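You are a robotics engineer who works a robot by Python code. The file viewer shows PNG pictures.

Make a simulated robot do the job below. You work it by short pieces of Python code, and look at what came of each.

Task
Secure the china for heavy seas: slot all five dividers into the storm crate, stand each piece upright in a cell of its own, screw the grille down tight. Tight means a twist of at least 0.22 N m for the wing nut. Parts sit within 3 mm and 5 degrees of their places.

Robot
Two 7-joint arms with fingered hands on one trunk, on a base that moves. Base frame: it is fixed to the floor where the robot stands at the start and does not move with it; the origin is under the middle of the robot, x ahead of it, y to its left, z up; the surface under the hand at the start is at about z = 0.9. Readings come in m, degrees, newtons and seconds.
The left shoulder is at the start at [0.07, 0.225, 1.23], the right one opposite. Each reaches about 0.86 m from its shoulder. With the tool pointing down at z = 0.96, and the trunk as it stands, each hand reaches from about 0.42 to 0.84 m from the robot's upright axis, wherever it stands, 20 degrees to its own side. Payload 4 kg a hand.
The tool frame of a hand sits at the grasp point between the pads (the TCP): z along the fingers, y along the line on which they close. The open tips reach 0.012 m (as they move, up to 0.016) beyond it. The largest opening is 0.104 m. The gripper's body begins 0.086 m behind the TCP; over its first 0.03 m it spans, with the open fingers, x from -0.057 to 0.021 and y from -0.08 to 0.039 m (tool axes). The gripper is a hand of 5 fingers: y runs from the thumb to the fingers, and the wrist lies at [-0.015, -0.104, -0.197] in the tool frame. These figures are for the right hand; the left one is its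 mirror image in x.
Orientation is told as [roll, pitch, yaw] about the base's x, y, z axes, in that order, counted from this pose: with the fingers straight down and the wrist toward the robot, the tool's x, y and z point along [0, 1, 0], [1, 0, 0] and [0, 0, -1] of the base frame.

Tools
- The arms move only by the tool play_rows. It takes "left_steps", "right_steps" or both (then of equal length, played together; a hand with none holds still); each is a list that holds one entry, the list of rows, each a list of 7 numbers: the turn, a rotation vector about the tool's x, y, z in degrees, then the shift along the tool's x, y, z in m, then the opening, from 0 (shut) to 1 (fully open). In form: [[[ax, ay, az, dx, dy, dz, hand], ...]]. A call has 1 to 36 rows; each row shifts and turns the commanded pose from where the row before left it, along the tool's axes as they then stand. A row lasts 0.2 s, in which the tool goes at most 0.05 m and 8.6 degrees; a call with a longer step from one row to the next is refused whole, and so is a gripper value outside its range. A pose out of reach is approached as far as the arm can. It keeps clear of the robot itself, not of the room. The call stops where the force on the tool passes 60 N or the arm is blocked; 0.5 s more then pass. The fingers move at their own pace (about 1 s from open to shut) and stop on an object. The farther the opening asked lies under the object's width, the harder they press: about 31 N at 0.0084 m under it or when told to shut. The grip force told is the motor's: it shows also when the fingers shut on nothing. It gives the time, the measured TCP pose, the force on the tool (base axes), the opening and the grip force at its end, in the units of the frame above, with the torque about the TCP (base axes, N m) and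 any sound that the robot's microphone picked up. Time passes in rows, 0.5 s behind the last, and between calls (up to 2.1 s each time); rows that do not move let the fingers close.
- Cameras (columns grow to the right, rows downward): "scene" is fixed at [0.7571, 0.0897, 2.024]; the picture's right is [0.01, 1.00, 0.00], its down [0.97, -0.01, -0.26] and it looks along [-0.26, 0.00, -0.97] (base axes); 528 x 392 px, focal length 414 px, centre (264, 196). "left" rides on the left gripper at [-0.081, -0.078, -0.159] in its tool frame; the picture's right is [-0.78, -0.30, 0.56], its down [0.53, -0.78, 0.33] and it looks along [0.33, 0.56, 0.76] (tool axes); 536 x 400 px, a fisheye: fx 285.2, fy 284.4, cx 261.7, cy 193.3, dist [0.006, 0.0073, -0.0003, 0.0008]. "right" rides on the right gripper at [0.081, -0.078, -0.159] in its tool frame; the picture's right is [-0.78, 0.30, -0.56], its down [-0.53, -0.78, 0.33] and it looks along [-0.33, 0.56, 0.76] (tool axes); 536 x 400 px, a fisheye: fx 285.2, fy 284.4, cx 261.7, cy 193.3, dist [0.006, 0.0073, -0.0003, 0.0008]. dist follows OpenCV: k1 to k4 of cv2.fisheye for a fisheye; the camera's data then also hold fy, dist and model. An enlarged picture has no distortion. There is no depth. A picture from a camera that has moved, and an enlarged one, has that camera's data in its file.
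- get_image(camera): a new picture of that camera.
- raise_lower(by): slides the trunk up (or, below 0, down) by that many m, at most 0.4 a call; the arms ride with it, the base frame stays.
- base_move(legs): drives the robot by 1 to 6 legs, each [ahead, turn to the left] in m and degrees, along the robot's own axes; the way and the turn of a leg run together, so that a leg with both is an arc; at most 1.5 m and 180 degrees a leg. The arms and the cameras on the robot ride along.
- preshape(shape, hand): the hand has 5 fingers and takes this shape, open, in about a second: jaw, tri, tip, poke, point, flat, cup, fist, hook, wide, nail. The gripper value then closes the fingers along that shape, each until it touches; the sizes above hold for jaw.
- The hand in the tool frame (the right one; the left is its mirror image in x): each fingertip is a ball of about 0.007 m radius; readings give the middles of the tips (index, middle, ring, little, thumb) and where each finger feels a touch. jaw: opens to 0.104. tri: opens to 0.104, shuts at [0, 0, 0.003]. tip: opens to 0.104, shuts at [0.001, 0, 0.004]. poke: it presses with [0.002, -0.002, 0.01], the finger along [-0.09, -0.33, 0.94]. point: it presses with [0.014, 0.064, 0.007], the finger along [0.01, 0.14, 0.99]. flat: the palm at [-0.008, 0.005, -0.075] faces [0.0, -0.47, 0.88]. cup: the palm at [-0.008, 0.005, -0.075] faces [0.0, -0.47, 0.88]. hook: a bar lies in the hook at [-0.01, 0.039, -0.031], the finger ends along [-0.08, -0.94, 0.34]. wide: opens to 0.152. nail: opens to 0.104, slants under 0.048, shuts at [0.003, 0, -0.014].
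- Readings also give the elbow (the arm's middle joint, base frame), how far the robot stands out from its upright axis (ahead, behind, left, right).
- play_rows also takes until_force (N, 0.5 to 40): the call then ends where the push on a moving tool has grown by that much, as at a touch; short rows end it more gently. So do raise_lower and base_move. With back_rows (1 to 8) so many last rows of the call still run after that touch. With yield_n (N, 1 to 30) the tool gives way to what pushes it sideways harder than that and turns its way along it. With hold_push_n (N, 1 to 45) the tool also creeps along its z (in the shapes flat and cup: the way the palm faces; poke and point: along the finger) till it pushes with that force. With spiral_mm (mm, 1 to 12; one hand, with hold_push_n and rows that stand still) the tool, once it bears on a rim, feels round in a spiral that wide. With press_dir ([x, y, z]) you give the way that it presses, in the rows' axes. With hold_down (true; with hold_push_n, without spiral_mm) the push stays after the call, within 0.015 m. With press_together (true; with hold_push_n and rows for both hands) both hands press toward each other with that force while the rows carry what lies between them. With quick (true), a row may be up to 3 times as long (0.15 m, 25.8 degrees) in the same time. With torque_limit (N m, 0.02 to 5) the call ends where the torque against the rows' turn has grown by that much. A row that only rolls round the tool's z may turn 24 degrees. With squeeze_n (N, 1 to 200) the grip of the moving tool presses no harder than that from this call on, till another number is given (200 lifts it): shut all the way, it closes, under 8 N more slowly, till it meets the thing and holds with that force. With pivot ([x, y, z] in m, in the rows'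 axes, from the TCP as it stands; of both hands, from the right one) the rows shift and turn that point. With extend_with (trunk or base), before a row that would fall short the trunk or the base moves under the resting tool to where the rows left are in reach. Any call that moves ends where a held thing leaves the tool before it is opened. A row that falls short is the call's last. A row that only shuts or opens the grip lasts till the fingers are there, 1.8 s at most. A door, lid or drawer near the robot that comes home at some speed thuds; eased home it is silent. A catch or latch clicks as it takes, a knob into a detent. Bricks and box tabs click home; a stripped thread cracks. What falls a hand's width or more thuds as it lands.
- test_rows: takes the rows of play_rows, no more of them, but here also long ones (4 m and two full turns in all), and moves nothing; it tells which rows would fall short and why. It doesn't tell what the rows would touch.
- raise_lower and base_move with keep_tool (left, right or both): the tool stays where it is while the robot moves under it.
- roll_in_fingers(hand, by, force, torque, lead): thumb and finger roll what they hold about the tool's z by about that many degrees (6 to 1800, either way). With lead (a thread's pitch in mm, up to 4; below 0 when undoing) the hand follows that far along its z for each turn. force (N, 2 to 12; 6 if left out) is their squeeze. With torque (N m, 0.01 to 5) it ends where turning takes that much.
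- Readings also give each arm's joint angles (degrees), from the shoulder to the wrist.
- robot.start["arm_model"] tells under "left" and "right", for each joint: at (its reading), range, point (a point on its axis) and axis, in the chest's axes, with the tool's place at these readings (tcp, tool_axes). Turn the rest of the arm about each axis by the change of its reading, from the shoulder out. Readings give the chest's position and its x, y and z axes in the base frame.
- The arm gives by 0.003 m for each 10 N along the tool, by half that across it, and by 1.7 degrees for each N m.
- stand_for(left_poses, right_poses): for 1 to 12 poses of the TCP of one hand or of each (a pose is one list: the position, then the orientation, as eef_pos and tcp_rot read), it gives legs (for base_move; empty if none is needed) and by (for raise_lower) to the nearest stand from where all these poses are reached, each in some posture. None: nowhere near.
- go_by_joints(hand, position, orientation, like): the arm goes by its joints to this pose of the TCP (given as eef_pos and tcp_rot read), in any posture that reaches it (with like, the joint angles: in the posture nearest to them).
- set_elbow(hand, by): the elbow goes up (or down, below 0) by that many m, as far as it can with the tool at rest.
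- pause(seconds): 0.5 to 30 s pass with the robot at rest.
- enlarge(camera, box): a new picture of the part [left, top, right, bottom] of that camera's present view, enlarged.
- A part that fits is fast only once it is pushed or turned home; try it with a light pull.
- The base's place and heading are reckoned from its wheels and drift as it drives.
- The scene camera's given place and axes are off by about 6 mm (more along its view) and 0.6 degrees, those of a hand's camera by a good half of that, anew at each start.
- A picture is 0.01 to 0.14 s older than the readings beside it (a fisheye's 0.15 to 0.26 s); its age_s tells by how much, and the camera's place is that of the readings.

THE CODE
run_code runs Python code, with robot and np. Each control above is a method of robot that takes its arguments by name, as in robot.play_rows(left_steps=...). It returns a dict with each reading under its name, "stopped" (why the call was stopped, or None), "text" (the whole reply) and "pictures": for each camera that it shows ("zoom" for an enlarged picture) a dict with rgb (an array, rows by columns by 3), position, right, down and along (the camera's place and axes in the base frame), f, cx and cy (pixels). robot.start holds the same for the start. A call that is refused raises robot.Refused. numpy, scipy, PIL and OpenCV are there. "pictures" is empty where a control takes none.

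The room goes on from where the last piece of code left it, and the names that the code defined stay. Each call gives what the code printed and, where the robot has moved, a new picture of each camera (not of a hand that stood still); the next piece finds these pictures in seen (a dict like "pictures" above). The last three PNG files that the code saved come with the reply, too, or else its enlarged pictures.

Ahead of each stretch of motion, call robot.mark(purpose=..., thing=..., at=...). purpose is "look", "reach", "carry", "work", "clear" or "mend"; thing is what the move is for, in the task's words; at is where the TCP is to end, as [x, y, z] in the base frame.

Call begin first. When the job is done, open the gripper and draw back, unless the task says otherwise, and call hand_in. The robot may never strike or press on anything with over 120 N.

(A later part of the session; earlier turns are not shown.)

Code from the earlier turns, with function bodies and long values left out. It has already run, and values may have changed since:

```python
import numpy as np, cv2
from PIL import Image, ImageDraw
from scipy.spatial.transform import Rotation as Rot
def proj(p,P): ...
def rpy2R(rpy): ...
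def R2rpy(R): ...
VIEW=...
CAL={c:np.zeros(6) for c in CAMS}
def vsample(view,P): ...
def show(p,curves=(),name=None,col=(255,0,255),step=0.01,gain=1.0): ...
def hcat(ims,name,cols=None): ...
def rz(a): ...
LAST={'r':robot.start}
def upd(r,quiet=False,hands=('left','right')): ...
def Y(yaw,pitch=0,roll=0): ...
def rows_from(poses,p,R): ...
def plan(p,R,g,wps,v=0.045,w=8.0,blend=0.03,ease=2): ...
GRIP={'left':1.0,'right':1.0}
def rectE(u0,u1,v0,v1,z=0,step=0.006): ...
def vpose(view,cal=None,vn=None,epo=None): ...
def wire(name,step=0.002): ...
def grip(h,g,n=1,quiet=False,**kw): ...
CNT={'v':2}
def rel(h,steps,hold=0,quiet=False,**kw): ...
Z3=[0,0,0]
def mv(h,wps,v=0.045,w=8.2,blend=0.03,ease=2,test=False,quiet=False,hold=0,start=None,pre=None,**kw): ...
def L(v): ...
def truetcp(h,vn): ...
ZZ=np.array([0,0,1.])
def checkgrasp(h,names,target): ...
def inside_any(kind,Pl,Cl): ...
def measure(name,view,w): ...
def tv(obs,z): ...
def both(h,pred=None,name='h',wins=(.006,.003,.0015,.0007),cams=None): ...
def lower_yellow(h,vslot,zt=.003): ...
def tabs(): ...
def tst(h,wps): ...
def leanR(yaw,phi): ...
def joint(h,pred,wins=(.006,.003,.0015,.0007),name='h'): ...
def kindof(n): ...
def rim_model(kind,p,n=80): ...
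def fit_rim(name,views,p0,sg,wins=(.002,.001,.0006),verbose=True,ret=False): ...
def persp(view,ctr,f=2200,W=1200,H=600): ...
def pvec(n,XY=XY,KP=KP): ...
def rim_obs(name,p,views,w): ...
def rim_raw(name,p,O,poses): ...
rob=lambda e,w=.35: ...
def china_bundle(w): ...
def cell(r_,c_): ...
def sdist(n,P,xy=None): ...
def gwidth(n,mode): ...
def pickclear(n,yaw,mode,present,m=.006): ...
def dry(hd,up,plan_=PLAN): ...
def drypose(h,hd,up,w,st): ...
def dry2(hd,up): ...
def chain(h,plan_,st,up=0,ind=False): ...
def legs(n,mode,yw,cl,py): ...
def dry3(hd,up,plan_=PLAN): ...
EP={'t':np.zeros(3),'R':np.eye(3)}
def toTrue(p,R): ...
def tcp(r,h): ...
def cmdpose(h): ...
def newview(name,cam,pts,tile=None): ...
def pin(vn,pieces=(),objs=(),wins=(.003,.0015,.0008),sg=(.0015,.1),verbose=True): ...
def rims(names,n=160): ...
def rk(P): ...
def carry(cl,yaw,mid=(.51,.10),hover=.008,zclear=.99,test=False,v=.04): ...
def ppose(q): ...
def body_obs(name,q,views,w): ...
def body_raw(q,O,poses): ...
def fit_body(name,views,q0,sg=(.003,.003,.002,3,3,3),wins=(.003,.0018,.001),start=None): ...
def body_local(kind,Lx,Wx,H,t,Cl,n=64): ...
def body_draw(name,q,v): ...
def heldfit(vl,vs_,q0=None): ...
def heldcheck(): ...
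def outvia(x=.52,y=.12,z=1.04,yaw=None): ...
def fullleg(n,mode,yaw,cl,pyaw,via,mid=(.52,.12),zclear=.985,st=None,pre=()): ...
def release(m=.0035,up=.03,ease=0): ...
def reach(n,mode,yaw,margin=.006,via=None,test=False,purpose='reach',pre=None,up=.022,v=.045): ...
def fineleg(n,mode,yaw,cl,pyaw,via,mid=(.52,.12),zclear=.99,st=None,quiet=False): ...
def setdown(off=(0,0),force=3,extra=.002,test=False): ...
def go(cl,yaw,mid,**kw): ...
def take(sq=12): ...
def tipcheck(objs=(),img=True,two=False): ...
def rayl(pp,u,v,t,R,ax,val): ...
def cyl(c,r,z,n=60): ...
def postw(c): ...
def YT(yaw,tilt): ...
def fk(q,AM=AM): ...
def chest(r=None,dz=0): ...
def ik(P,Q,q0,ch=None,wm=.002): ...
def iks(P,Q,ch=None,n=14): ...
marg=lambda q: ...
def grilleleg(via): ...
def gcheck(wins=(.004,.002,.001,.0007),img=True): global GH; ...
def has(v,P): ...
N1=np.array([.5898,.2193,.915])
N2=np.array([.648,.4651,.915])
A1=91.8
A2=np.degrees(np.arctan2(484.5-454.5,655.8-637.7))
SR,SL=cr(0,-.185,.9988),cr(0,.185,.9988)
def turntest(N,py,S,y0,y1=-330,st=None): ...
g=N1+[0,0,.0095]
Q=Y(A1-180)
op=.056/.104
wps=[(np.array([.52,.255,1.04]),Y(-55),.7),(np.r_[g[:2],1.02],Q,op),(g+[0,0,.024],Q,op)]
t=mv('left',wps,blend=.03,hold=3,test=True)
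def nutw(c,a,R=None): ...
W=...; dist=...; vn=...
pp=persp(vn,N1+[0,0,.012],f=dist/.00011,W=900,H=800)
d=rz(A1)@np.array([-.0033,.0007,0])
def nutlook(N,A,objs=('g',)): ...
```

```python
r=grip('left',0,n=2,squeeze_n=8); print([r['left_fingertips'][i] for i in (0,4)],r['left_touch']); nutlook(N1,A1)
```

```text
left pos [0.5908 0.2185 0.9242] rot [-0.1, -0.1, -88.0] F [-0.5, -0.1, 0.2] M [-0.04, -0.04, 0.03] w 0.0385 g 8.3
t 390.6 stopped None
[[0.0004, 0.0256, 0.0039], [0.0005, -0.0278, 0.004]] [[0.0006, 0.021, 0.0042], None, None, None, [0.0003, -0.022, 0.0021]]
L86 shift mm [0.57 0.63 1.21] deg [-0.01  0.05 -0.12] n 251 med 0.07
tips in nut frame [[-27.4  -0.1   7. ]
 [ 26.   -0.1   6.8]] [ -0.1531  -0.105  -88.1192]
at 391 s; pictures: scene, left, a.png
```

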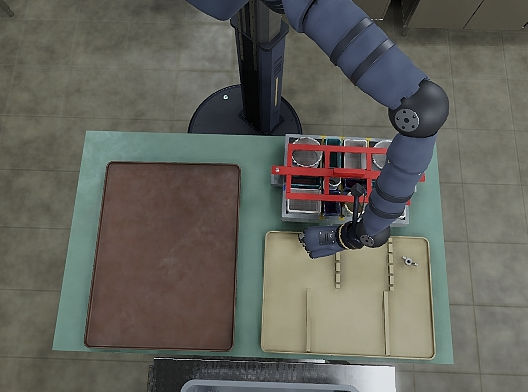

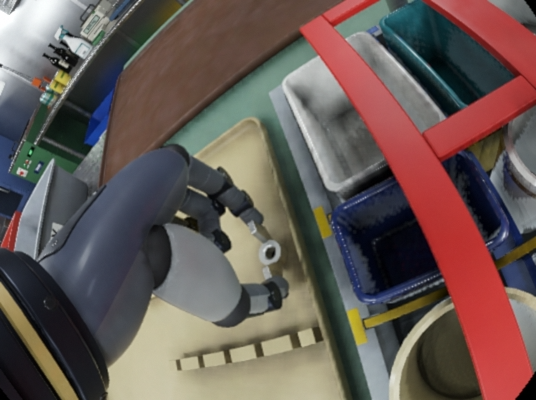

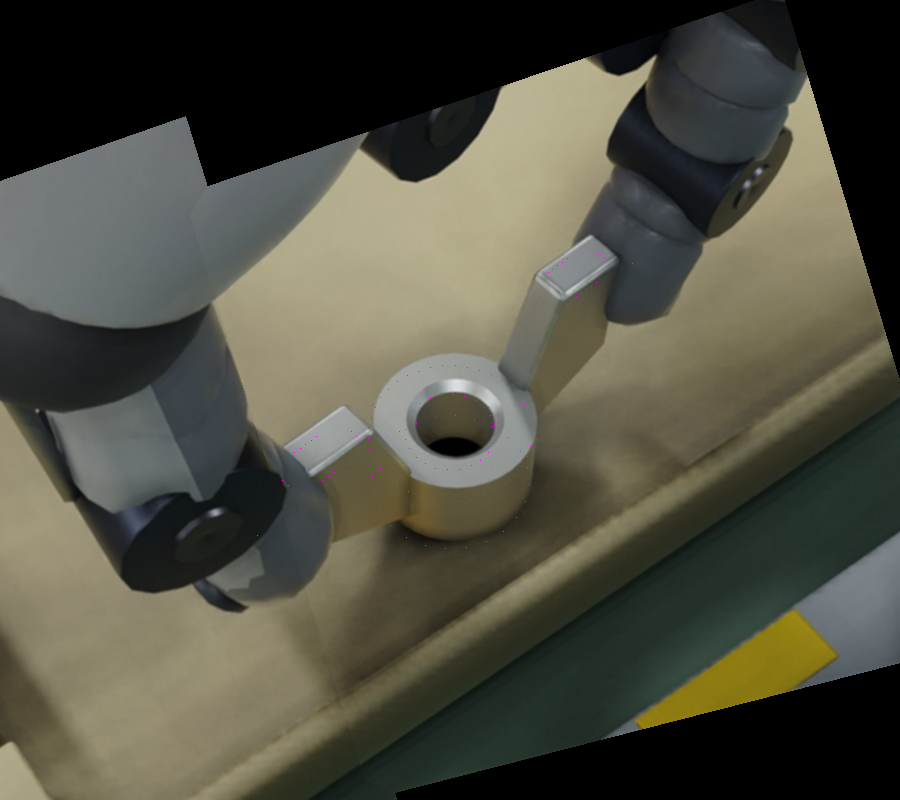

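```python
from scipy import ndimage as ndi
from scipy.optimize import minimize
def nutmodel():
    a=np.linspace(0,2*np.pi,48,endpoint=False); a=a[abs(np.sin(a))>.35]; P=[np.c_[.00895*np.cos(a),.00895*np.sin(a),0*a-.0001]]; T=[np.c_[-np.sin(a),np.cos(a),0*a]]
    a=np.linspace(0,2*np.pi,24,endpoint=False)
    for rr,zz in ((.005,0),(.0041,-.0009)): P.append(np.c_[rr*np.cos(a),rr*np.sin(a),0*a+zz]); T.append(np.c_[-np.sin(a),np.cos(a),0*a])
    for s in (-1,1):
        x=s*np.linspace(.0138,.0212,8)
        for y in (-.0021,.0021): P.append(np.c_[x,0*x+y,0*x+.0124]); T.append(np.tile([1.,0,0],(8,1)))
        y=np.linspace(-.0016,.0016,4)
        for x in (.0132,.0219): P.append(np.c_[0*y+s*x,y,0*y+.0124]); T.append(np.tile([0,1.,0],(4,1)))
    return np.vstack(P),np.vstack(T)
NM=nutmodel()
def npose(q): return q[:3], Rot.from_rotvec(np.radians([q[4],q[5],0])).as_matrix()@rz(q[3])
def nutfit(views,q0,sg=(.002,.002,.002,5,3,3),sigs=(7,3.5,1.8),img=True,extra=()):
    q0=np.array(q0,float); sg=np.array(sg,float); sc=np.array([.001]*3+[3,3,3]); q=q0.copy(); PP=[]
    for v in views:
        dist=np.linalg.norm(vpose(v)[0]-q0[:3]); PP.append(persp(v,q0[:3]+[0,0,.003],f=dist/.00011,W=620,H=620))
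    for s in sigs:
        G=[[np.stack([ndi.gaussian_filter(pp['rgb'][...,c].astype(float),s,order=o) for c in range(3)],-1)*s for o in ((0,1),(1,0))] for pp in PP]
        def cost(d):
            x=q+d*sc; t,R=npose(x); P=NM[0]@R.T+t; P2=P+NM[1]@R.T*.0002; tot=0
            for pp,(gx,gy) in zip(PP,G):
                u=proj(pp,P); tt=proj(pp,P2)-u; tt/=np.linalg.norm(tt,axis=1)[:,None]+1e-9; co=[u[:,1],u[:,0]]
                gg=np.stack([ndi.map_coordinates(gx[...,c],co,order=1)*-tt[:,1]+ndi.map_coordinates(gy[...,c],co,order=1)*tt[:,0] for c in range(3)],1)
                tot+=np.tanh(np.linalg.norm(gg,axis=1)/30).sum()
            return -tot*.5+.5*(((x-q0)/sg)**2).sum()
        o=minimize(cost,np.zeros(6),method='Powell',options=dict(xtol=.01,ftol=1e-5)); q=q+o.x*sc
    t,R=npose(q); print('nut',(q[:3]*1000).round(2),q[3:].round(1),'score %.0f'%-o.fun)
    if img: hcat([show(pp,[nutw(t,0,R)]+list(extra)) for pp in PP],'a.png')
    return q
q=nutfit(['L86'],np.r_[N1+[0,-.001,0],A1,0,0],sg=(.002,.002,.0002,5,1,1))
def inhand(q,vn): pt,Rt=truetcp('left',vn); t,R=npose(q); return Rt.T@(t-pt),Rt.T@R
NH=inhand(q,'L86'); print(NH[0]*1000)
```

```text
nut [590.89 217.93 915.05] [91.1  0.2 -0.1] score 39
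[ 1.4453 -0.3712 10.79  ]
at 391 s; pictures: a.png
```

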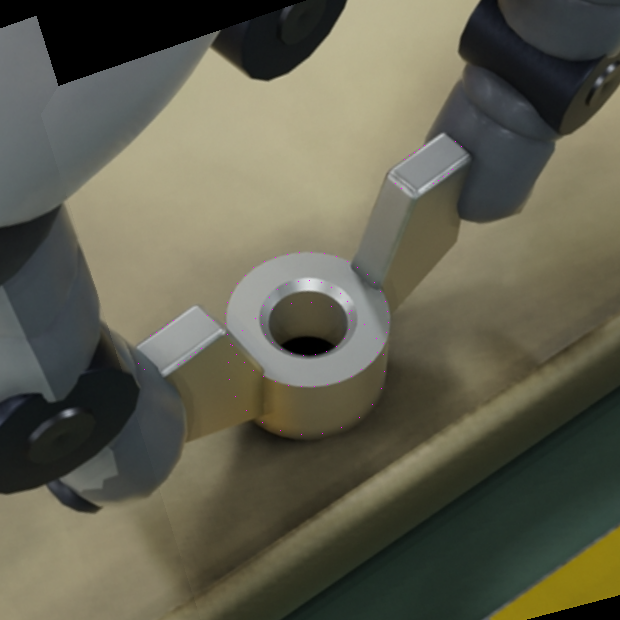

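```python
import re
NH=(np.array([.001,-.0005,.0108]),NH[1])
def nutcarry(S,y0,test=True,mid=None,hover=.005):
    p,R=cmdpose('left'); Q=Y(y0); h=S+[0,0,hover+.010]-Q@NH[0]-np.array([.0015,.0015,0]); zc=1.04
    wps=[(np.r_[p[:2],zc],R,0)]+([] if mid is None else [mid])+[(np.r_[h[:2],zc],Q,0),(h,Q,0)]
    A=plan(p,R,0,wps,.04,7.5,.025,2); n=36-len(A); ys=y0-np.arange(1,n+1)*20
    t=robot.test_rows(left_steps=[rows_from(A+[(h-[0,0,.007],Y(y),0) for y in ys],p,R)])['text'].split('\n')[0]; m=re.search(r'row (\d+)',t)
    print('y0',y0,len(A),'turn',(20*(int(m.group(1))-len(A)-1) if m else '>=%d'%(20*n)),t[t.find('('):][:90])
    if test or (m and int(m.group(1))<=len(A)+3): return None
    robot.mark(purpose='carry',thing='wing nut',at=rk(h-[0,0,hover+.001]))
    return upd(robot.play_rows(left_steps=[rows_from(A,p,R)+[[0]*7]*3]),hands=('left',))
for y0 in (-15,-30,-45,-60,-88): nutcarry(SR,y0)
```

```text
y0 -15 16 turn -60 (row 14: joint 4 at its end (1 is at the shoulder); short by 0.01 m and 4.0 degrees; anoth
y0 -30 14 turn 300 (row 30: joint 4, 5 at its end (1 is at the shoulder); short by 0.002 m and 19.0 degrees; 
y0 -45 12 turn 280 (row 27: joint 4, 5 at its end (1 is at the shoulder); short by 0.002 m and 14.0 degrees; 
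y0 -60 11 turn 260 (row 25: joint 4, 5 at its end (1 is at the shoulder); short by 0.001 m and 10.0 degrees; 
y0 -88 11 turn 240 (row 24: joint 4, 5 at its end (1 is at the shoulder); short by 0.001 m and 19.0 degrees;
at 391 s; pictures: scene
```

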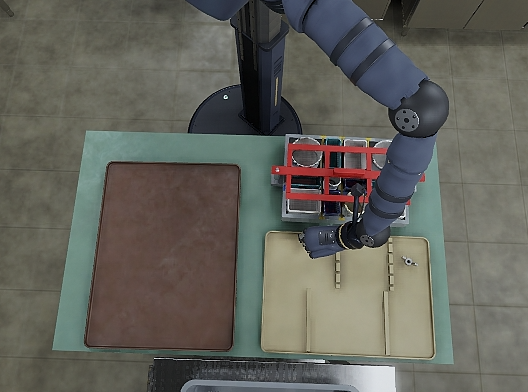

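```python
def nutcheck(S,scene=False,sg=(.001,.001,.0006,3,3,3),pred=None,upd_=True):
    global NH
    CNT['v']+=1; vn='L%d'%CNT['v']; newview(vn,'left',np.vstack([wire('g',.015),cyl(S,.035,S[2]+.015,8),[S]]),tile=100); pin(vn,[],('g',)); vs=[vn]
    if scene: vs.append('S%d'%CNT['v']); newview(vs[1],'scene',np.vstack([cyl(S,.03,S[2]+.015,8),[S]]),tile=45)
    pt,Rt=truetcp('left',vn)
    if pred is None:
        t=pt+Rt@NH[0]; Rn=Rt@NH[1]; e=Rot.from_matrix(Rn).as_euler('ZYX',degrees=True); rv=np.degrees(Rot.from_matrix(Rn@rz(-e[0])).as_rotvec()); pred=np.r_[t,e[0],rv[:2]]
    q=nutfit(vs,pred,sg=sg,extra=[cyl(S,.003,S[2],30),cyl(S,.004,S[2]-.001,30),cyl(S,.005,.9879,30)])
    t,R=npose(q); b=t-R[:,2]*.010; print('nut bottom - stud top mm',((b-S)*1000).round(2),'| in hand',(inhand(q,vn)[0]*1000).round(2),'| tcp-stud',((pt-S)*1000).round(2),R2rpy(Rt).round(1))
    return q
r=nutcarry(SR,-45,test=False)
if r is not None: print(r['left_touch'],r['left_joint angles']); q=nutcheck(SR)
```

```text
y0 -45 12 turn 280 (row 27: joint 4, 5 at its end (1 is at the shoulder); short by 0.002 m and 14.0 degrees; 
left pos [0.414  0.1193 1.0252] rot [0.0, 0.0, -45.3] F [-0.3, 0.4, -0.7] M [-0.04, -0.01, -0.03] w 0.0371 g 8.2
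t 394.1 stopped None
[[0.0004, 0.0206, 0.0035], None, None, None, [-0.0006, -0.0217, 0.0034]] [42.5, 105.5, -113.1, 139.5, -29.6, -35.1, 105.7]
L87 shift mm [0.53 1.23 0.85] deg [ 0.01  0.01 -0.  ] n 170 med 0.10
nut [ 411.79  118.22 1015.32] [135.7   1.7   0.2] score 36
nut bottom - stud top mm [-2.08 -1.1   6.52] | in hand [-1.44 -0.12 11.21] | tcp-stud [-0.95 -0.46 27.73] [ -0.    0.  -45.3]
at 394 s; pictures: scene, left, a.png
```

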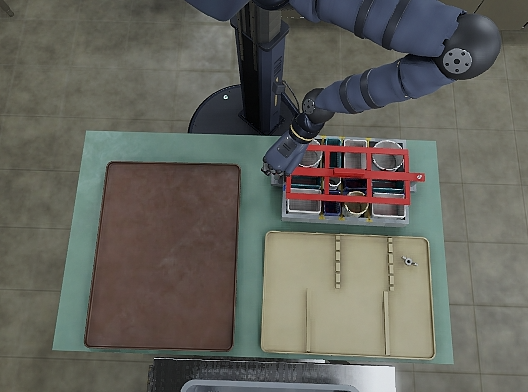

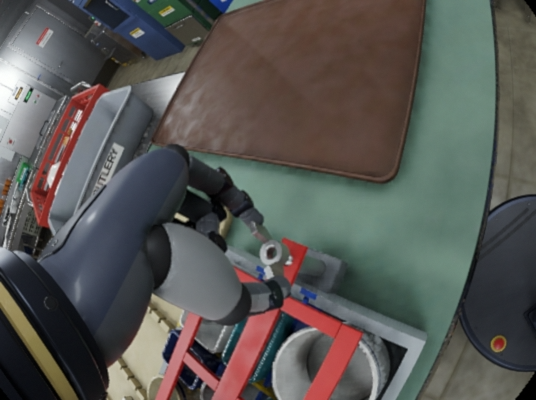

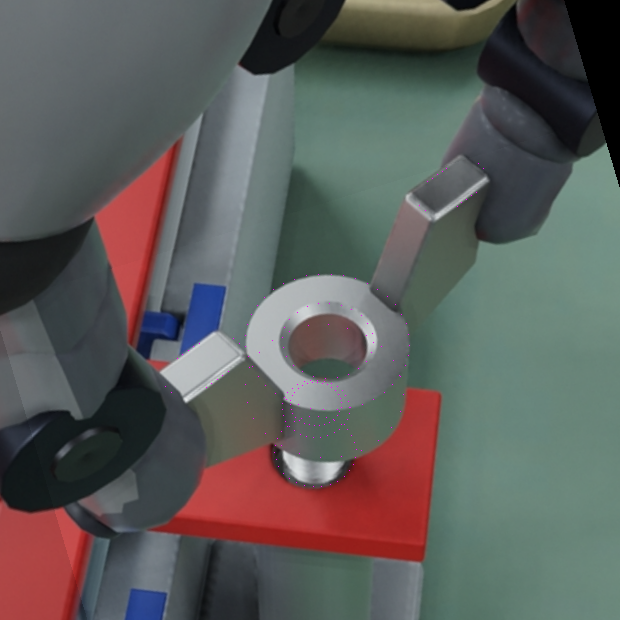

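```python
def toolcrop(vn,r,ctr=(0,0,.008),res=.00011,W=640):
    C,Rv=vpose(vn); pt,Rt=tcp(r,'left'); C0,R0_=vpose(vn,None,{}); D=Rv@R0_.T; pt,Rt=C+D@(pt-C0),D@Rt
    d=pt+Rt@np.array(ctr)-C; dist=np.linalg.norm(d); d/=dist; rt=np.cross(d,-Rt[:,2]); rt/=np.linalg.norm(rt); dn=np.cross(d,rt); f=dist/res
    u,v=np.meshgrid(np.arange(W)-W/2,np.arange(W)-W/2); P=C+d+(u.ravel()[:,None]*rt+v.ravel()[:,None]*dn)/f
    return np.nan_to_num(vsample(vn,P)).reshape(W,W,3).astype(np.uint8)
def camcrop(vn,dc,rc,f=1850,W=640):
    C,Rv=vpose(vn); d=Rv@dc; rt=Rv@rc; dn=np.cross(d,rt); u,v=np.meshgrid(np.arange(W)-W/2,np.arange(W)-W/2); P=C+d+(u.ravel()[:,None]*rt+v.ravel()[:,None]*dn)/f
    return np.nan_to_num(vsample(vn,P)).reshape(W,W,3).astype(np.uint8)
C,Rv=vpose('L87'); pt,Rt=truetcp('left','L87'); d=pt+Rt@[0,0,.008]-C; d/=np.linalg.norm(d); rt=np.cross(d,ZZ); rt/=np.linalg.norm(rt); DC,RC_=Rv.T@d,Rv.T@rt
a,b=camcrop('L86',DC,RC_),camcrop('L87',DC,RC_)
hcat([Image.fromarray(a),Image.fromarray(b),Image.fromarray((a//2+b//2))],'a.png',3); print(r['left_fingertips'])
```

```text
[[0.0004, 0.0256, 0.0039], [0.0089, -0.0027, -0.0576], [0.025, -0.0033, -0.066], [0.0369, -0.0065, -0.0707], [-0.0012, -0.028, 0.0027]]
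at 394 s; pictures: a.png
```

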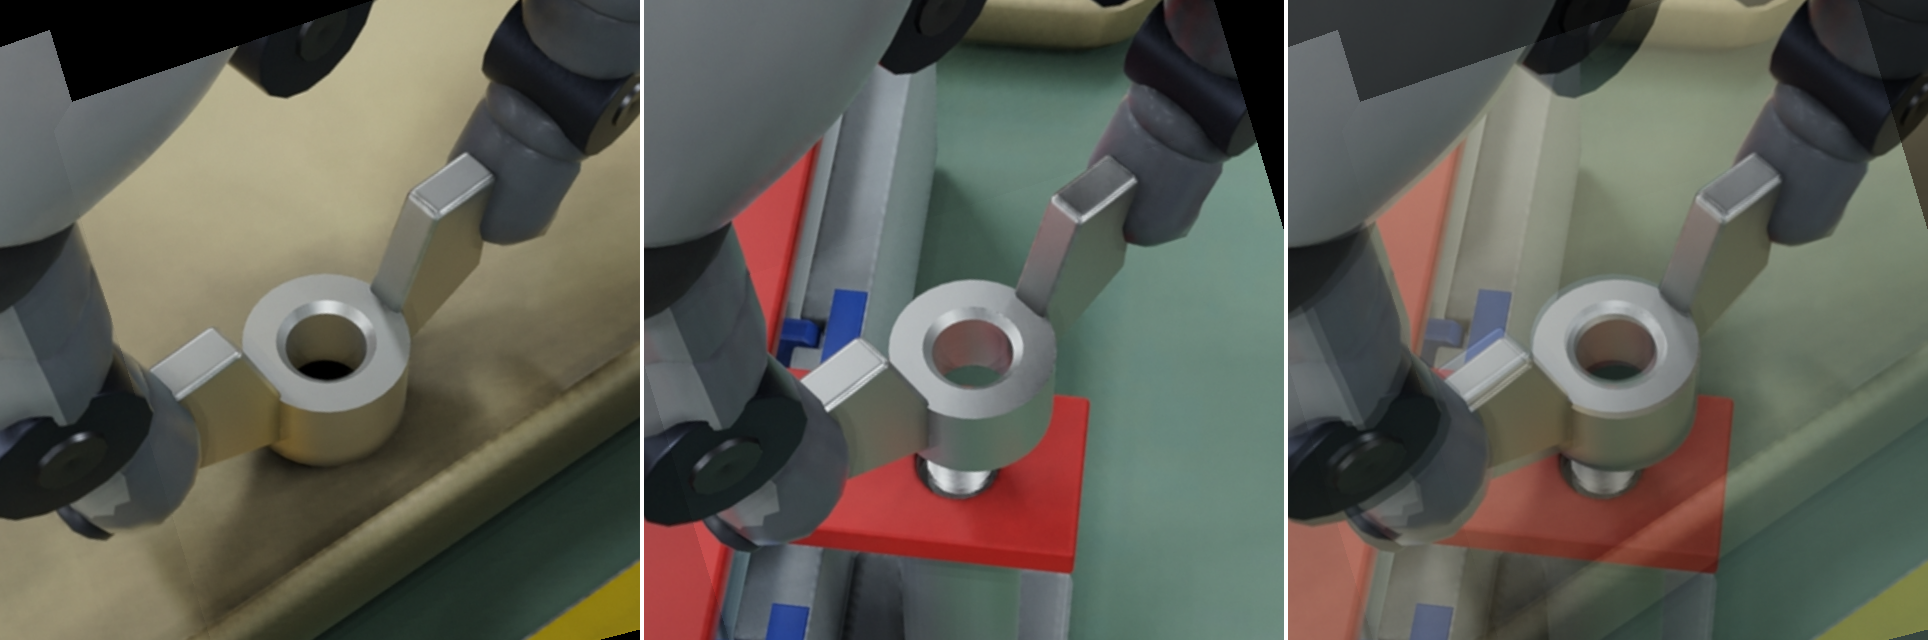

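```python
def camrel(r,pic): p=np.array(r['left_eef_pos']); R=rpy2R(r['left_tcp_rot']); return ((np.array(pic['position'])-p)@R*1000).round(1)
print('L87 vs last reading',camrel(LAST['r'],VIEW['L87']['base']),camrel(LAST['r'],VIEW['L87']['T'][0]))
old=LAST['r']; r=upd(robot.pause(seconds=.5),hands=('left',)); pic=robot.get_image(camera='left')['pictures']['left']; print(camrel(r,pic),camrel(old,pic))
q=nutcheck(SR)
```

```text
L87 vs last reading [ -82.   -77.5 -157.1] [ -82.   -77.5 -157.1]
left pos [0.4138 0.1193 1.0253] rot [0.0, 0.0, -45.3] F [-0.5, 0.5, -1.6] M [-0.02, 0.01, 0.0] w 0.0371 g 8.2
t 394.6 stopped None
[ -82.   -77.5 -157. ] [ -82.1  -77.6 -157.1]
L88 shift mm [0.76 1.26 0.81] deg [ 0.01  0.01 -0.01] n 173 med 0.11
nut [ 412.    118.39 1015.43] [135.1   1.8   0.2] score 36
nut bottom - stud top mm [-1.87 -0.91  6.63] | in hand [-1.2  -0.09 11.16] | tcp-stud [-0.91 -0.44 27.79] [ -0.    0.  -45.3]
at 395 s; pictures: scene, a.png
```

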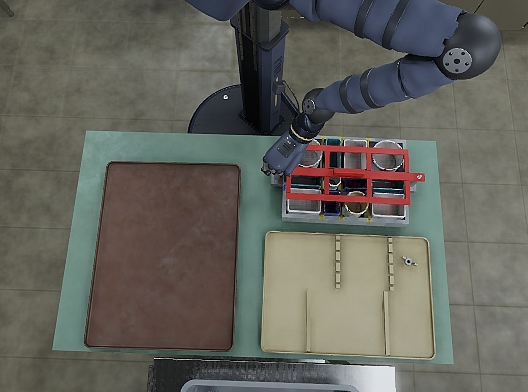

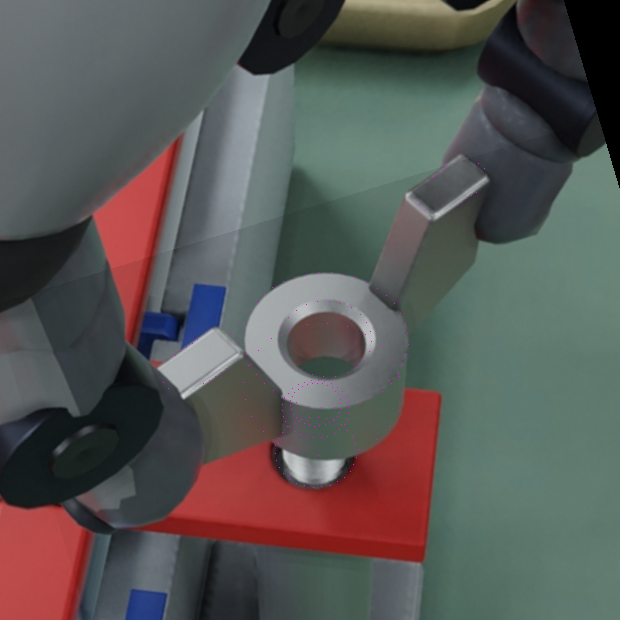

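```python
print(camrel(dict(left_eef_pos=[0.5908,0.2185,0.9242],left_tcp_rot=[-0.1,-0.1,-88.0]),VIEW['L86']['base']), CAL['left'], EP)
for v in ('L85','L86','L87','L88'):
    C,Rv=vpose(v); C0,R0_=vpose(v,None,{}); print(v,VIEW[v]['C'],C0,C)
pt,Rt=truetcp('left','L88'); W=pt+np.array(LAST['r']['left_fingertips'])@Rt.T
C=vpose('L88')[0]
def ball(c,r):
    d=c-C; d/=np.linalg.norm(d); a=np.cross(d,ZZ); a/=np.linalg.norm(a); b=np.cross(d,a); t=np.linspace(0,2*np.pi,80); return c+r*(np.outer(np.cos(t),a)+np.outer(np.sin(t),b))
show(persp('L88',pt+Rt@[0,0,.008],f=1850*1.4,W=1000,H=900),[ball(W[0],.007),ball(W[4],.0077),cyl(SR,.004,.9879),cyl(SR,.005,.9879),cyl(SR,.004,.9978)],'a.png')
```

```text
[ -81.   -78.  -158.1] [ 0.0032 -0.0017  0.0047  0.0011 -0.0061  0.004 ] {'t': array([-0.0016, -0.0014,  0.0005]), 'R': array([[1., 0., 0.],
       [0., 1., 0.],
       [0., 0., 1.]])}
L85 [0.5056 0.2926 1.0829] [0.5039 0.2895 1.0781] [0.5047 0.29   1.0791]
L86 [0.5058 0.2925 1.0828] [0.5041 0.2894 1.078 ] [0.5047 0.2901 1.0792]
L87 [0.2996 0.1153 1.1828] [0.3004 0.1119 1.178 ] [0.3009 0.1131 1.1788]
L88 [0.2994 0.1153 1.1828] [0.3002 0.1119 1.178 ] [0.301  0.1132 1.1788]
at 395 s; pictures: a.png
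```

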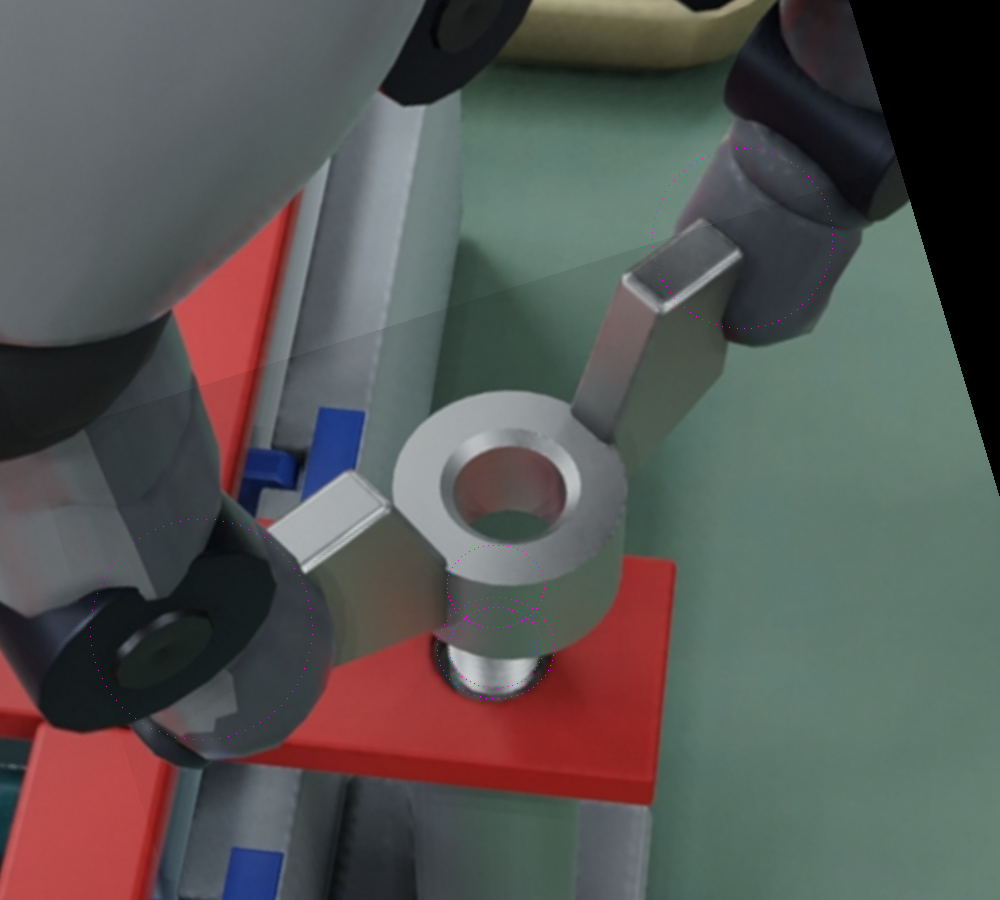

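```python
p86,R86=toTrue(np.array([0.5908,0.2185,0.9242]),rpy2R([-0.1,-0.1,-88.0])); C0,R0_=vpose('L86',None,{}); TC=(R0_.T@(p86+R86@[.0005,0,0]-C0),R0_.T@R86)
def truetcp(h,vn):
    C,R=vpose(vn); return C+R@TC[0],R@TC[1]
q86=np.r_[.59089,.21793,.91505,91.1,.2,-.1]; NH=inhand(q86,'L86'); print(NH[0]*1000)
q=nutcheck(SR,sg=(.001,.001,.0004,3,3,3))
```

```text
[ 0.9489 -0.3692 10.7879]
L89 shift mm [0.76 1.26 0.82] deg [ 0.01  0.01 -0.01] n 174 med 0.11
nut [ 412.65  118.39 1014.55] [135.1   1.8   0.3] score 38
nut bottom - stud top mm [-1.25 -0.91  5.75] | in hand [ 0.39 -0.42 10.78] | tcp-stud [-1.16 -1.76 26.53] [ -0.2  -0.1 -45.4]
at 395 s; pictures: a.png
```

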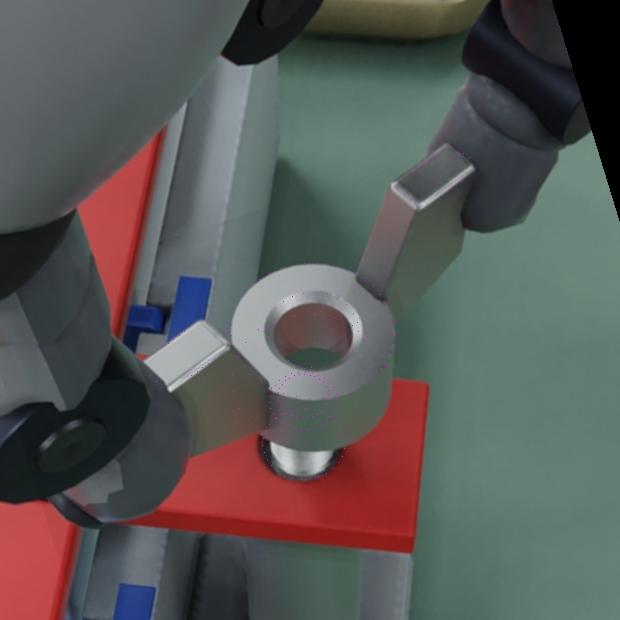

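```python
st=[(np.array([.0005,.00037,-.001]),Z3)]*2+[(-.001*ZZ,Z3)]*2
r=rel('left',st,hold=2); q=nutcheck(SR,sg=(.001,.001,.0004,3,3,3))
```

```text
left pos [0.4148 0.1204 1.0208] rot [0.0, 0.0, -45.3] F [-0.3, 0.2, -1.3] M [0.02, -0.02, -0.03] w 0.0371 g 7.8
t 395.8 stopped None
mean F [0.07, -0.6, -0.63]
L90 shift mm [ 0.92  0.02 -0.14] deg [ 0.01  0.01 -0.1 ] n 170 med 0.10
nut [ 414.55  119.2  1010.03] [135.3   2.    0.5] score 39
nut bottom - stud top mm [ 0.62 -0.06  1.24] | in hand [ 0.39 -0.39 10.78] | tcp-stud [ 0.73 -0.94 22.02] [ -0.2  -0.  -45.3]
at 396 s; pictures: scene, left, a.png
```

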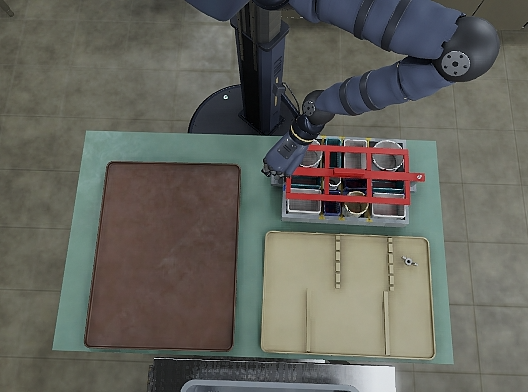

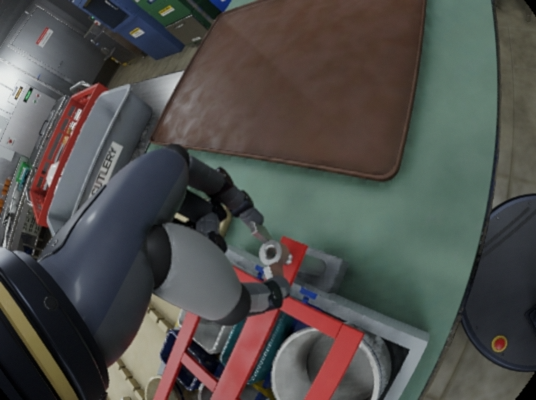

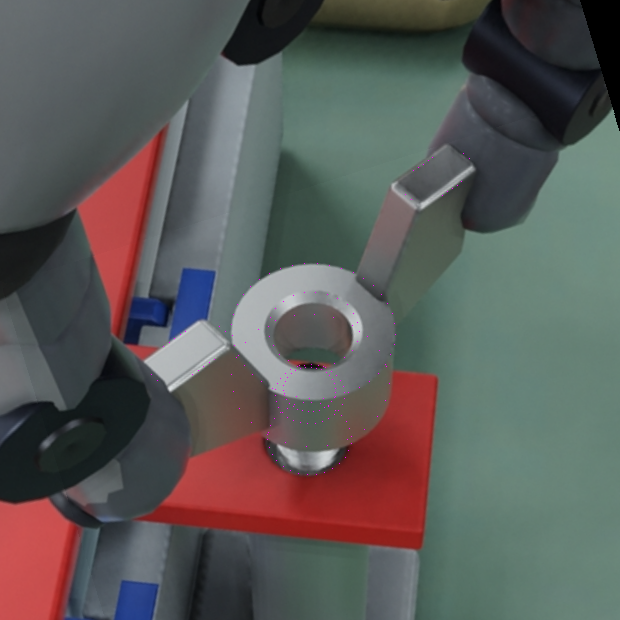

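```python
st=[(np.array([-.0003,0,-.001]),Z3)]+[(-.001*ZZ,Z3)]*8
r=rel('left',st,hold=2,until_force=3); print(r['left_touch'],r['text'][-400:]); q=nutcheck(SR,sg=(.001,.001,.0004,3,3,3))
```

```text
left pos [0.4153 0.1193 1.0135] rot [0.1, 0.0, -45.2] F [1.6, 1.0, 1.0] M [0.02, -0.01, -0.03] w 0.037 g 8.1
t 398.0 stopped stopped in row 8 (left hand): the force on the tool changed by as much as was asked; the commanded pose now lies on the row's line, as far along as the tool got
[[0.0, 0.0206, 0.0035], None, None, None, [0.0006, -0.0221, 0.0028]] wn, up): [-0.913, 0.027]
robot x, y, heading: [-0.0019, 0.0026, -42.4]
stands out: [0.619, 0.27, 0.622, 0.503]
chest position: [0.0008, -0.0002, 1.4177]
chest axes: [[0.7422, -0.6702, 0.0], [0.6702, 0.7422, -0.0004], [0.0003, 0.0002, 1.0]]
stopped in row 8 (left hand): the force on the tool changed by as much as was asked; the commanded pose now lies on the row's line, as far along as the tool got
L91 shift mm [1.11 0.7  0.49] deg [ 0.01  0.02 -0.11] n 156 med 0.10
nut [ 414.77  119.68 1003.47] [134.5   1.9   0.4] score 41
nut bottom - stud top mm [ 0.87  0.41 -5.33] | in hand [ 1.38 -0.13 10.66] | tcp-stud [ 0.05 -0.99 15.32] [ -0.    0.  -45.2]
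at 398 s; pictures: scene, left, a.png
```

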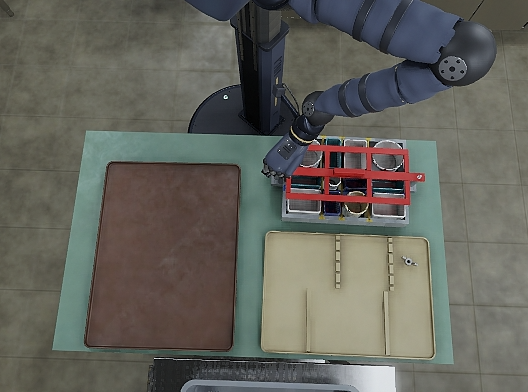

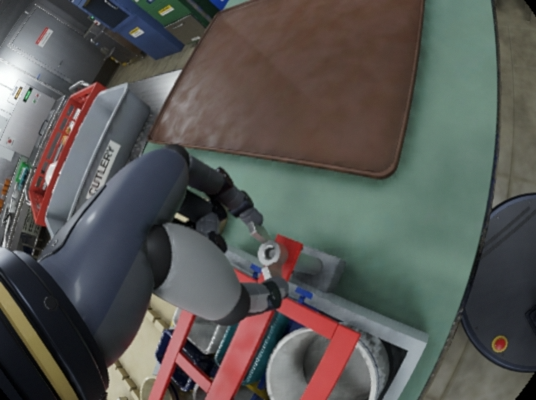

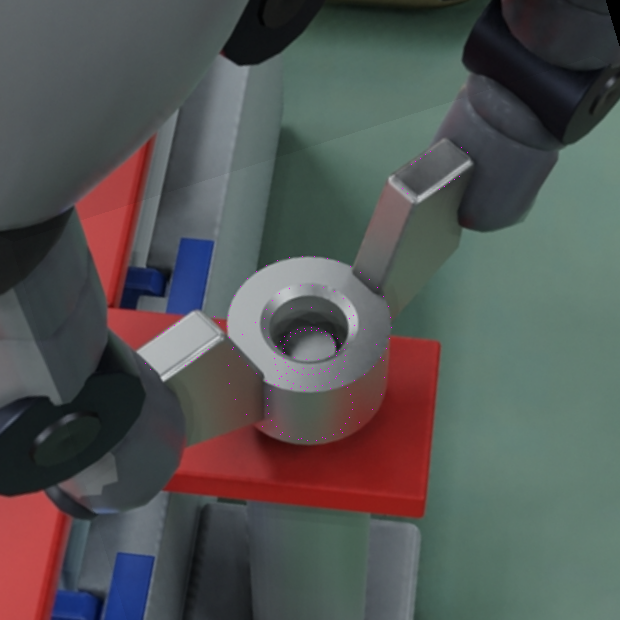

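```python
def turn(deg,step=12,push=3,tl=.15,piv=(.0006,-.0004,0),hold=2,test=False,**kw):
    n=int(np.ceil(abs(deg)/step)); rows=[[0,0,deg/n,0,0,0,GRIP['left']]]*n+[[0,0,0,0,0,0,GRIP['left']]]*hold
    t=robot.test_rows(left_steps=[rows])['text'].split('\n')[0]; print(t[:200])
    if test or 'every row' not in t: return None
    if push: kw['hold_push_n']=push
    if tl: kw['torque_limit']=tl
    r=upd(robot.play_rows(left_steps=[rows],pivot=list(piv),**kw),hands=('left',)); print(r['left_touch'],r.get('left_mean force'),r['left_joint angles']); print([l for l in r['text'].split('\n') if any(w in l for w in ('sound','heard','click','crack','allow','push'))]); return r
robot.mark(purpose='work',thing='wing nut',at=rk(SR+[0,0,.014]))
r=turn(96); q=nutcheck(SR,sg=(.001,.001,.0006,3,3,3))
```

```text
every row is in reach
left pos [0.414  0.121  1.0126] rot [0.3, -0.1, -141.2] F [1.8, 0.1, 4.3] M [0.02, -0.03, 0.05] w 0.0366 g 8.5
t 400.3 stopped None
[[-0.0005, 0.0201, 0.0041], None, None, None, [-0.0005, -0.0235, 0.0029]] [1.11, 0.39, 2.55] [50.2, 96.7, -97.5, 116.7, -59.0, 46.1, 71.7]
["left joints allow a turn about the tool's z of: [190.0, -130.0]"]
L92 shift mm [0.59 1.09 0.77] deg [0.01 0.03 0.09] n 297 med 0.10
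nut [ 413.9   119.05 1003.39] [38.7 -0.8  1.4] score 40
nut bottom - stud top mm [-0.19 -0.69 -5.41] | in hand [ 1.12 -0.35 10.53] | tcp-stud [-0.91  0.13 15.12] [   0.1   -0.1 -141.2]
at 400 s; pictures: scene, left, a.png
```

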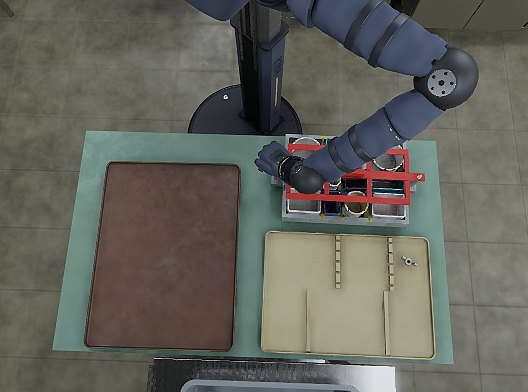

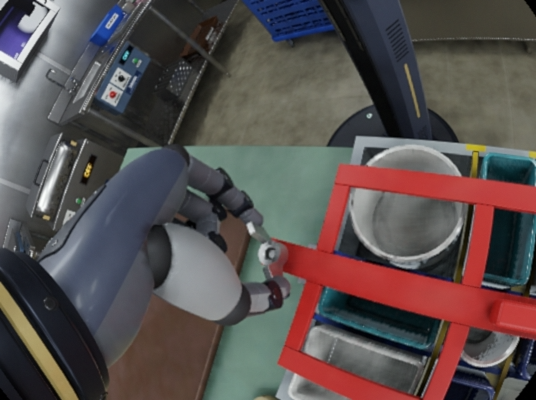

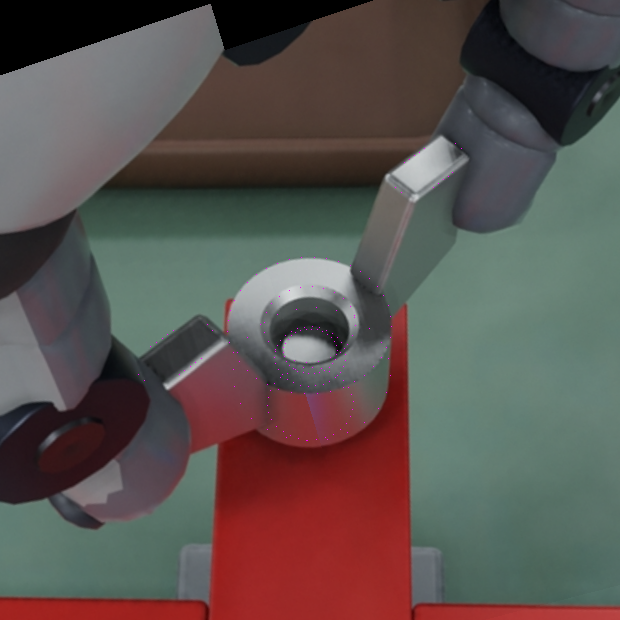

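```python
r=turn(174,step=15); q=nutcheck(SR,sg=(.001,.001,.0006,3,3,3),scene=True)
```

```text
every row is in reach
left pos [0.4142 0.1189 1.0118] rot [-0.2, -0.2, 45.0] F [-0.2, 2.3, 2.4] M [-0.01, 0.02, 0.06] w 0.0366 g 7.8
t 403.4 stopped None
[[-0.0002, 0.022, 0.0041], None, None, None, [0.0014, -0.0209, 0.0023]] [0.46, 0.93, 2.38] [49.6, 74.0, -107.8, 140.8, -152.5, 103.8, -11.9]
["left joints allow a turn about the tool's z of: [10.0, -310.0]"]
L93 shift mm [1.74 1.38 1.02] deg [-0.21  0.01  0.03] n 177 med 0.11
nut [ 413.93  119.69 1003.29] [-133.5   -1.3   -0. ] score 66
nut bottom - stud top mm [ 0.09 -0.15 -5.5 ] | in hand [1.36 0.17 8.84] | tcp-stud [ 0.89 -0.99 13.34] [-0.2 -0.1 44.8]
at 403 s; pictures: scene, left, a.png
```

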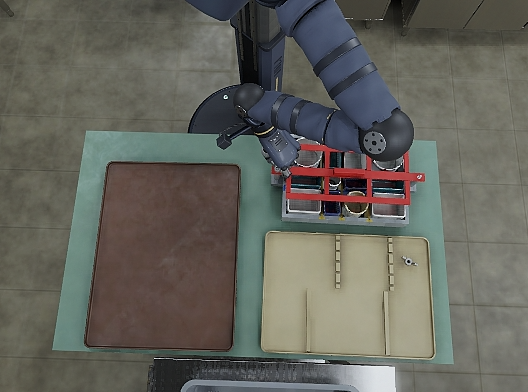

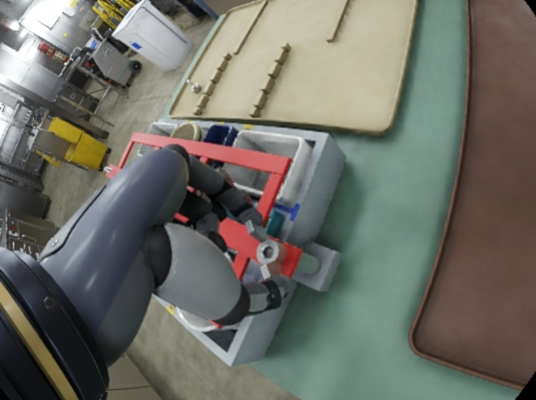

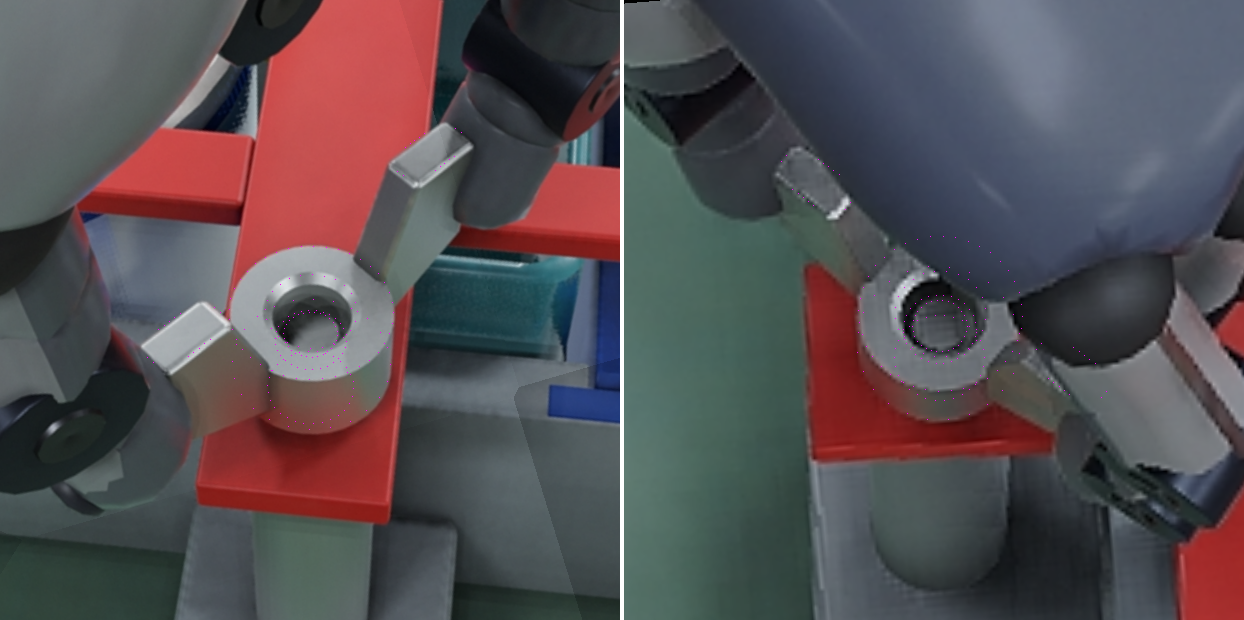

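```python
OFF=np.array([.0015,.001,0]); OPS=.056/.104; TIP=np.array([0,.0345,.0045])
def tippose(S,r_,th,z,psi):
    Q=Y(psi); return (np.r_[S[:2]+r_*np.array([np.cos(np.radians(th)),np.sin(np.radians(th))]),z]-Q@TIP-OFF,Q,OPS)
def spinposes(S,th0,deg,z0,psi,pitch=.0016,step=30,rad=.020):
    n=int(np.ceil(deg/step)); return [tippose(S,rad,th0-deg*i/n,z0-pitch*deg*i/n/360,psi) for i in range(1,n+1)]
p,R=cmdpose('left'); psi=-240; z0=1.0095
poses=[(p+[0,0,.001],R,OPS)]+[tippose(SR,.0345,y,z0,y) for y in np.linspace(-315,psi,11)[1:]]
poses+=[tippose(SR,.027,psi-2,z0,psi),tippose(SR,.0205,psi-15,z0,psi)]+spinposes(SR,psi-15,570,z0,psi)
rows=rows_from(poses,p,R); rows=[[0,0,0,0,0,0,OPS]]+rows+[[0,0,0,0,0,0,OPS]]*2
t=robot.test_rows(left_steps=[rows])['text'].split('\n')[0]; print(len(rows),t, np.abs(np.array(rows)[:,:6]).max(0), p, poses[1][0])
```

```text
35 every row is in reach [0.     0.     7.5189 0.0104 0.0104 0.0015] [0.4129 0.1181 1.0115] [0.4123 0.1186 1.014 ]
at 403 s; pictures: scene
```

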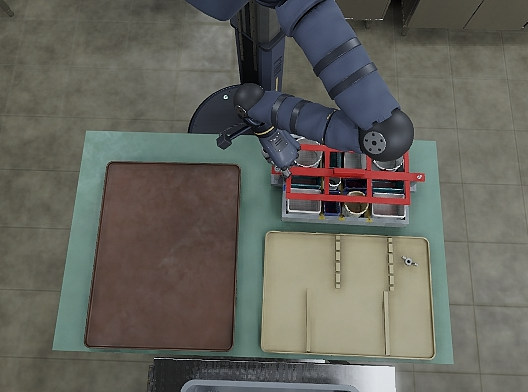

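```python
p1=p+[0,0,.0025]; R1=R@Rot.from_rotvec([0,0,np.radians(-75)]).as_matrix(); print(R2rpy(R1))
poses=[tippose(SR,.027,psi-2,z0,psi),tippose(SR,.0205,psi-15,z0,psi)]+spinposes(SR,psi-15,570,z0,psi)
rows=[[0,0,0,0,0,0,OPS],[0,0,0,0,0,-.0025,OPS]]+[[0,0,-15,0,0,0,OPS]]*5+rows_from(poses,p1,R1)+[[0,0,0,0,0,0,OPS]]*3
t=robot.test_rows(left_steps=[rows])['text'].split('\n')[0]; print(len(rows),t)
def nutstate(S,a0,z0,scene=True):
    best=None; CNT['v']+=1; vn='L%d'%CNT['v']; newview(vn,'left',np.vstack([wire('g',.015),cyl(S,.035,S[2]+.01,8),[S]]),tile=100); pin(vn,[],('g',)); vs=[vn]
    if scene: vs.append('S%d'%CNT['v']); newview(vs[1],'scene',np.vstack([cyl(S,.03,S[2]+.01,8),[S]]),tile=45)
    q=nutfit(vs,np.r_[S[:2],z0,a0,0,0],sg=(.0003,.0003,.003,25,.5,.5),sigs=(14,7,3.5,1.8),extra=[cyl(S,.003,S[2],30)])
    pt,Rt=truetcp('left',vn); W=pt+np.array(LAST['r']['left_fingertips'])@Rt.T; d=W[[0,4]]-q[:3]
    print('gap to grille %.2f mm'%((q[2]-.010-.9879)*1000),'| tips r',(np.hypot(d[:,0],d[:,1])*1000).round(1),'ang',np.degrees(np.arctan2(d[:,1],d[:,0])).round(1),'h',(d[:,2]*1000).round(1),'| tcp-stud',((pt-S)*1000).round(1)); return q,vs
if 'every row' in t:
    robot.mark(purpose='work',thing='wing nut',at=rk(poses[-1][0]))
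    r=upd(robot.play_rows(left_steps=[rows]),hands=('left',)); GRIP['left']=OPS; print(r['left_touch'],r.get('left_mean force'),r['left_joint angles'])
    TH=psi-15-570; q,vs=nutstate(SR,TH-29,1.001)
```

```text
[  0.       0.     119.9811]
31 every row is in reach
left pos [0.4275 0.0704 1.0106] rot [0.0, 0.4, 120.0] F [1.2, -2.1, 0.3] M [0.01, -0.05, 0.0] w 0.0543 g 0.2
t 410.9 stopped None
[[0.001, 0.0435, -0.0032], None, None, None, None] [1.85, -0.76, 0.15] [51.8, 66.7, -86.7, 117.7, -97.4, 99.4, 35.9]
L94 shift mm [ 0.85  0.47 -0.46] deg [-0.02 -0.02 -0.12] n 430 med 0.10
nut [ 413.97  119.79 1001.65] [-855.4    0.1   -0. ] score 47
gap to grille 3.75 mm | tips r [23.  87.6] ang [-104.7  -69.6] h [5.8 7. ] | tcp-stud [ 12.8 -50.2  12.7]
at 411 s; pictures: scene, left, a.png
```

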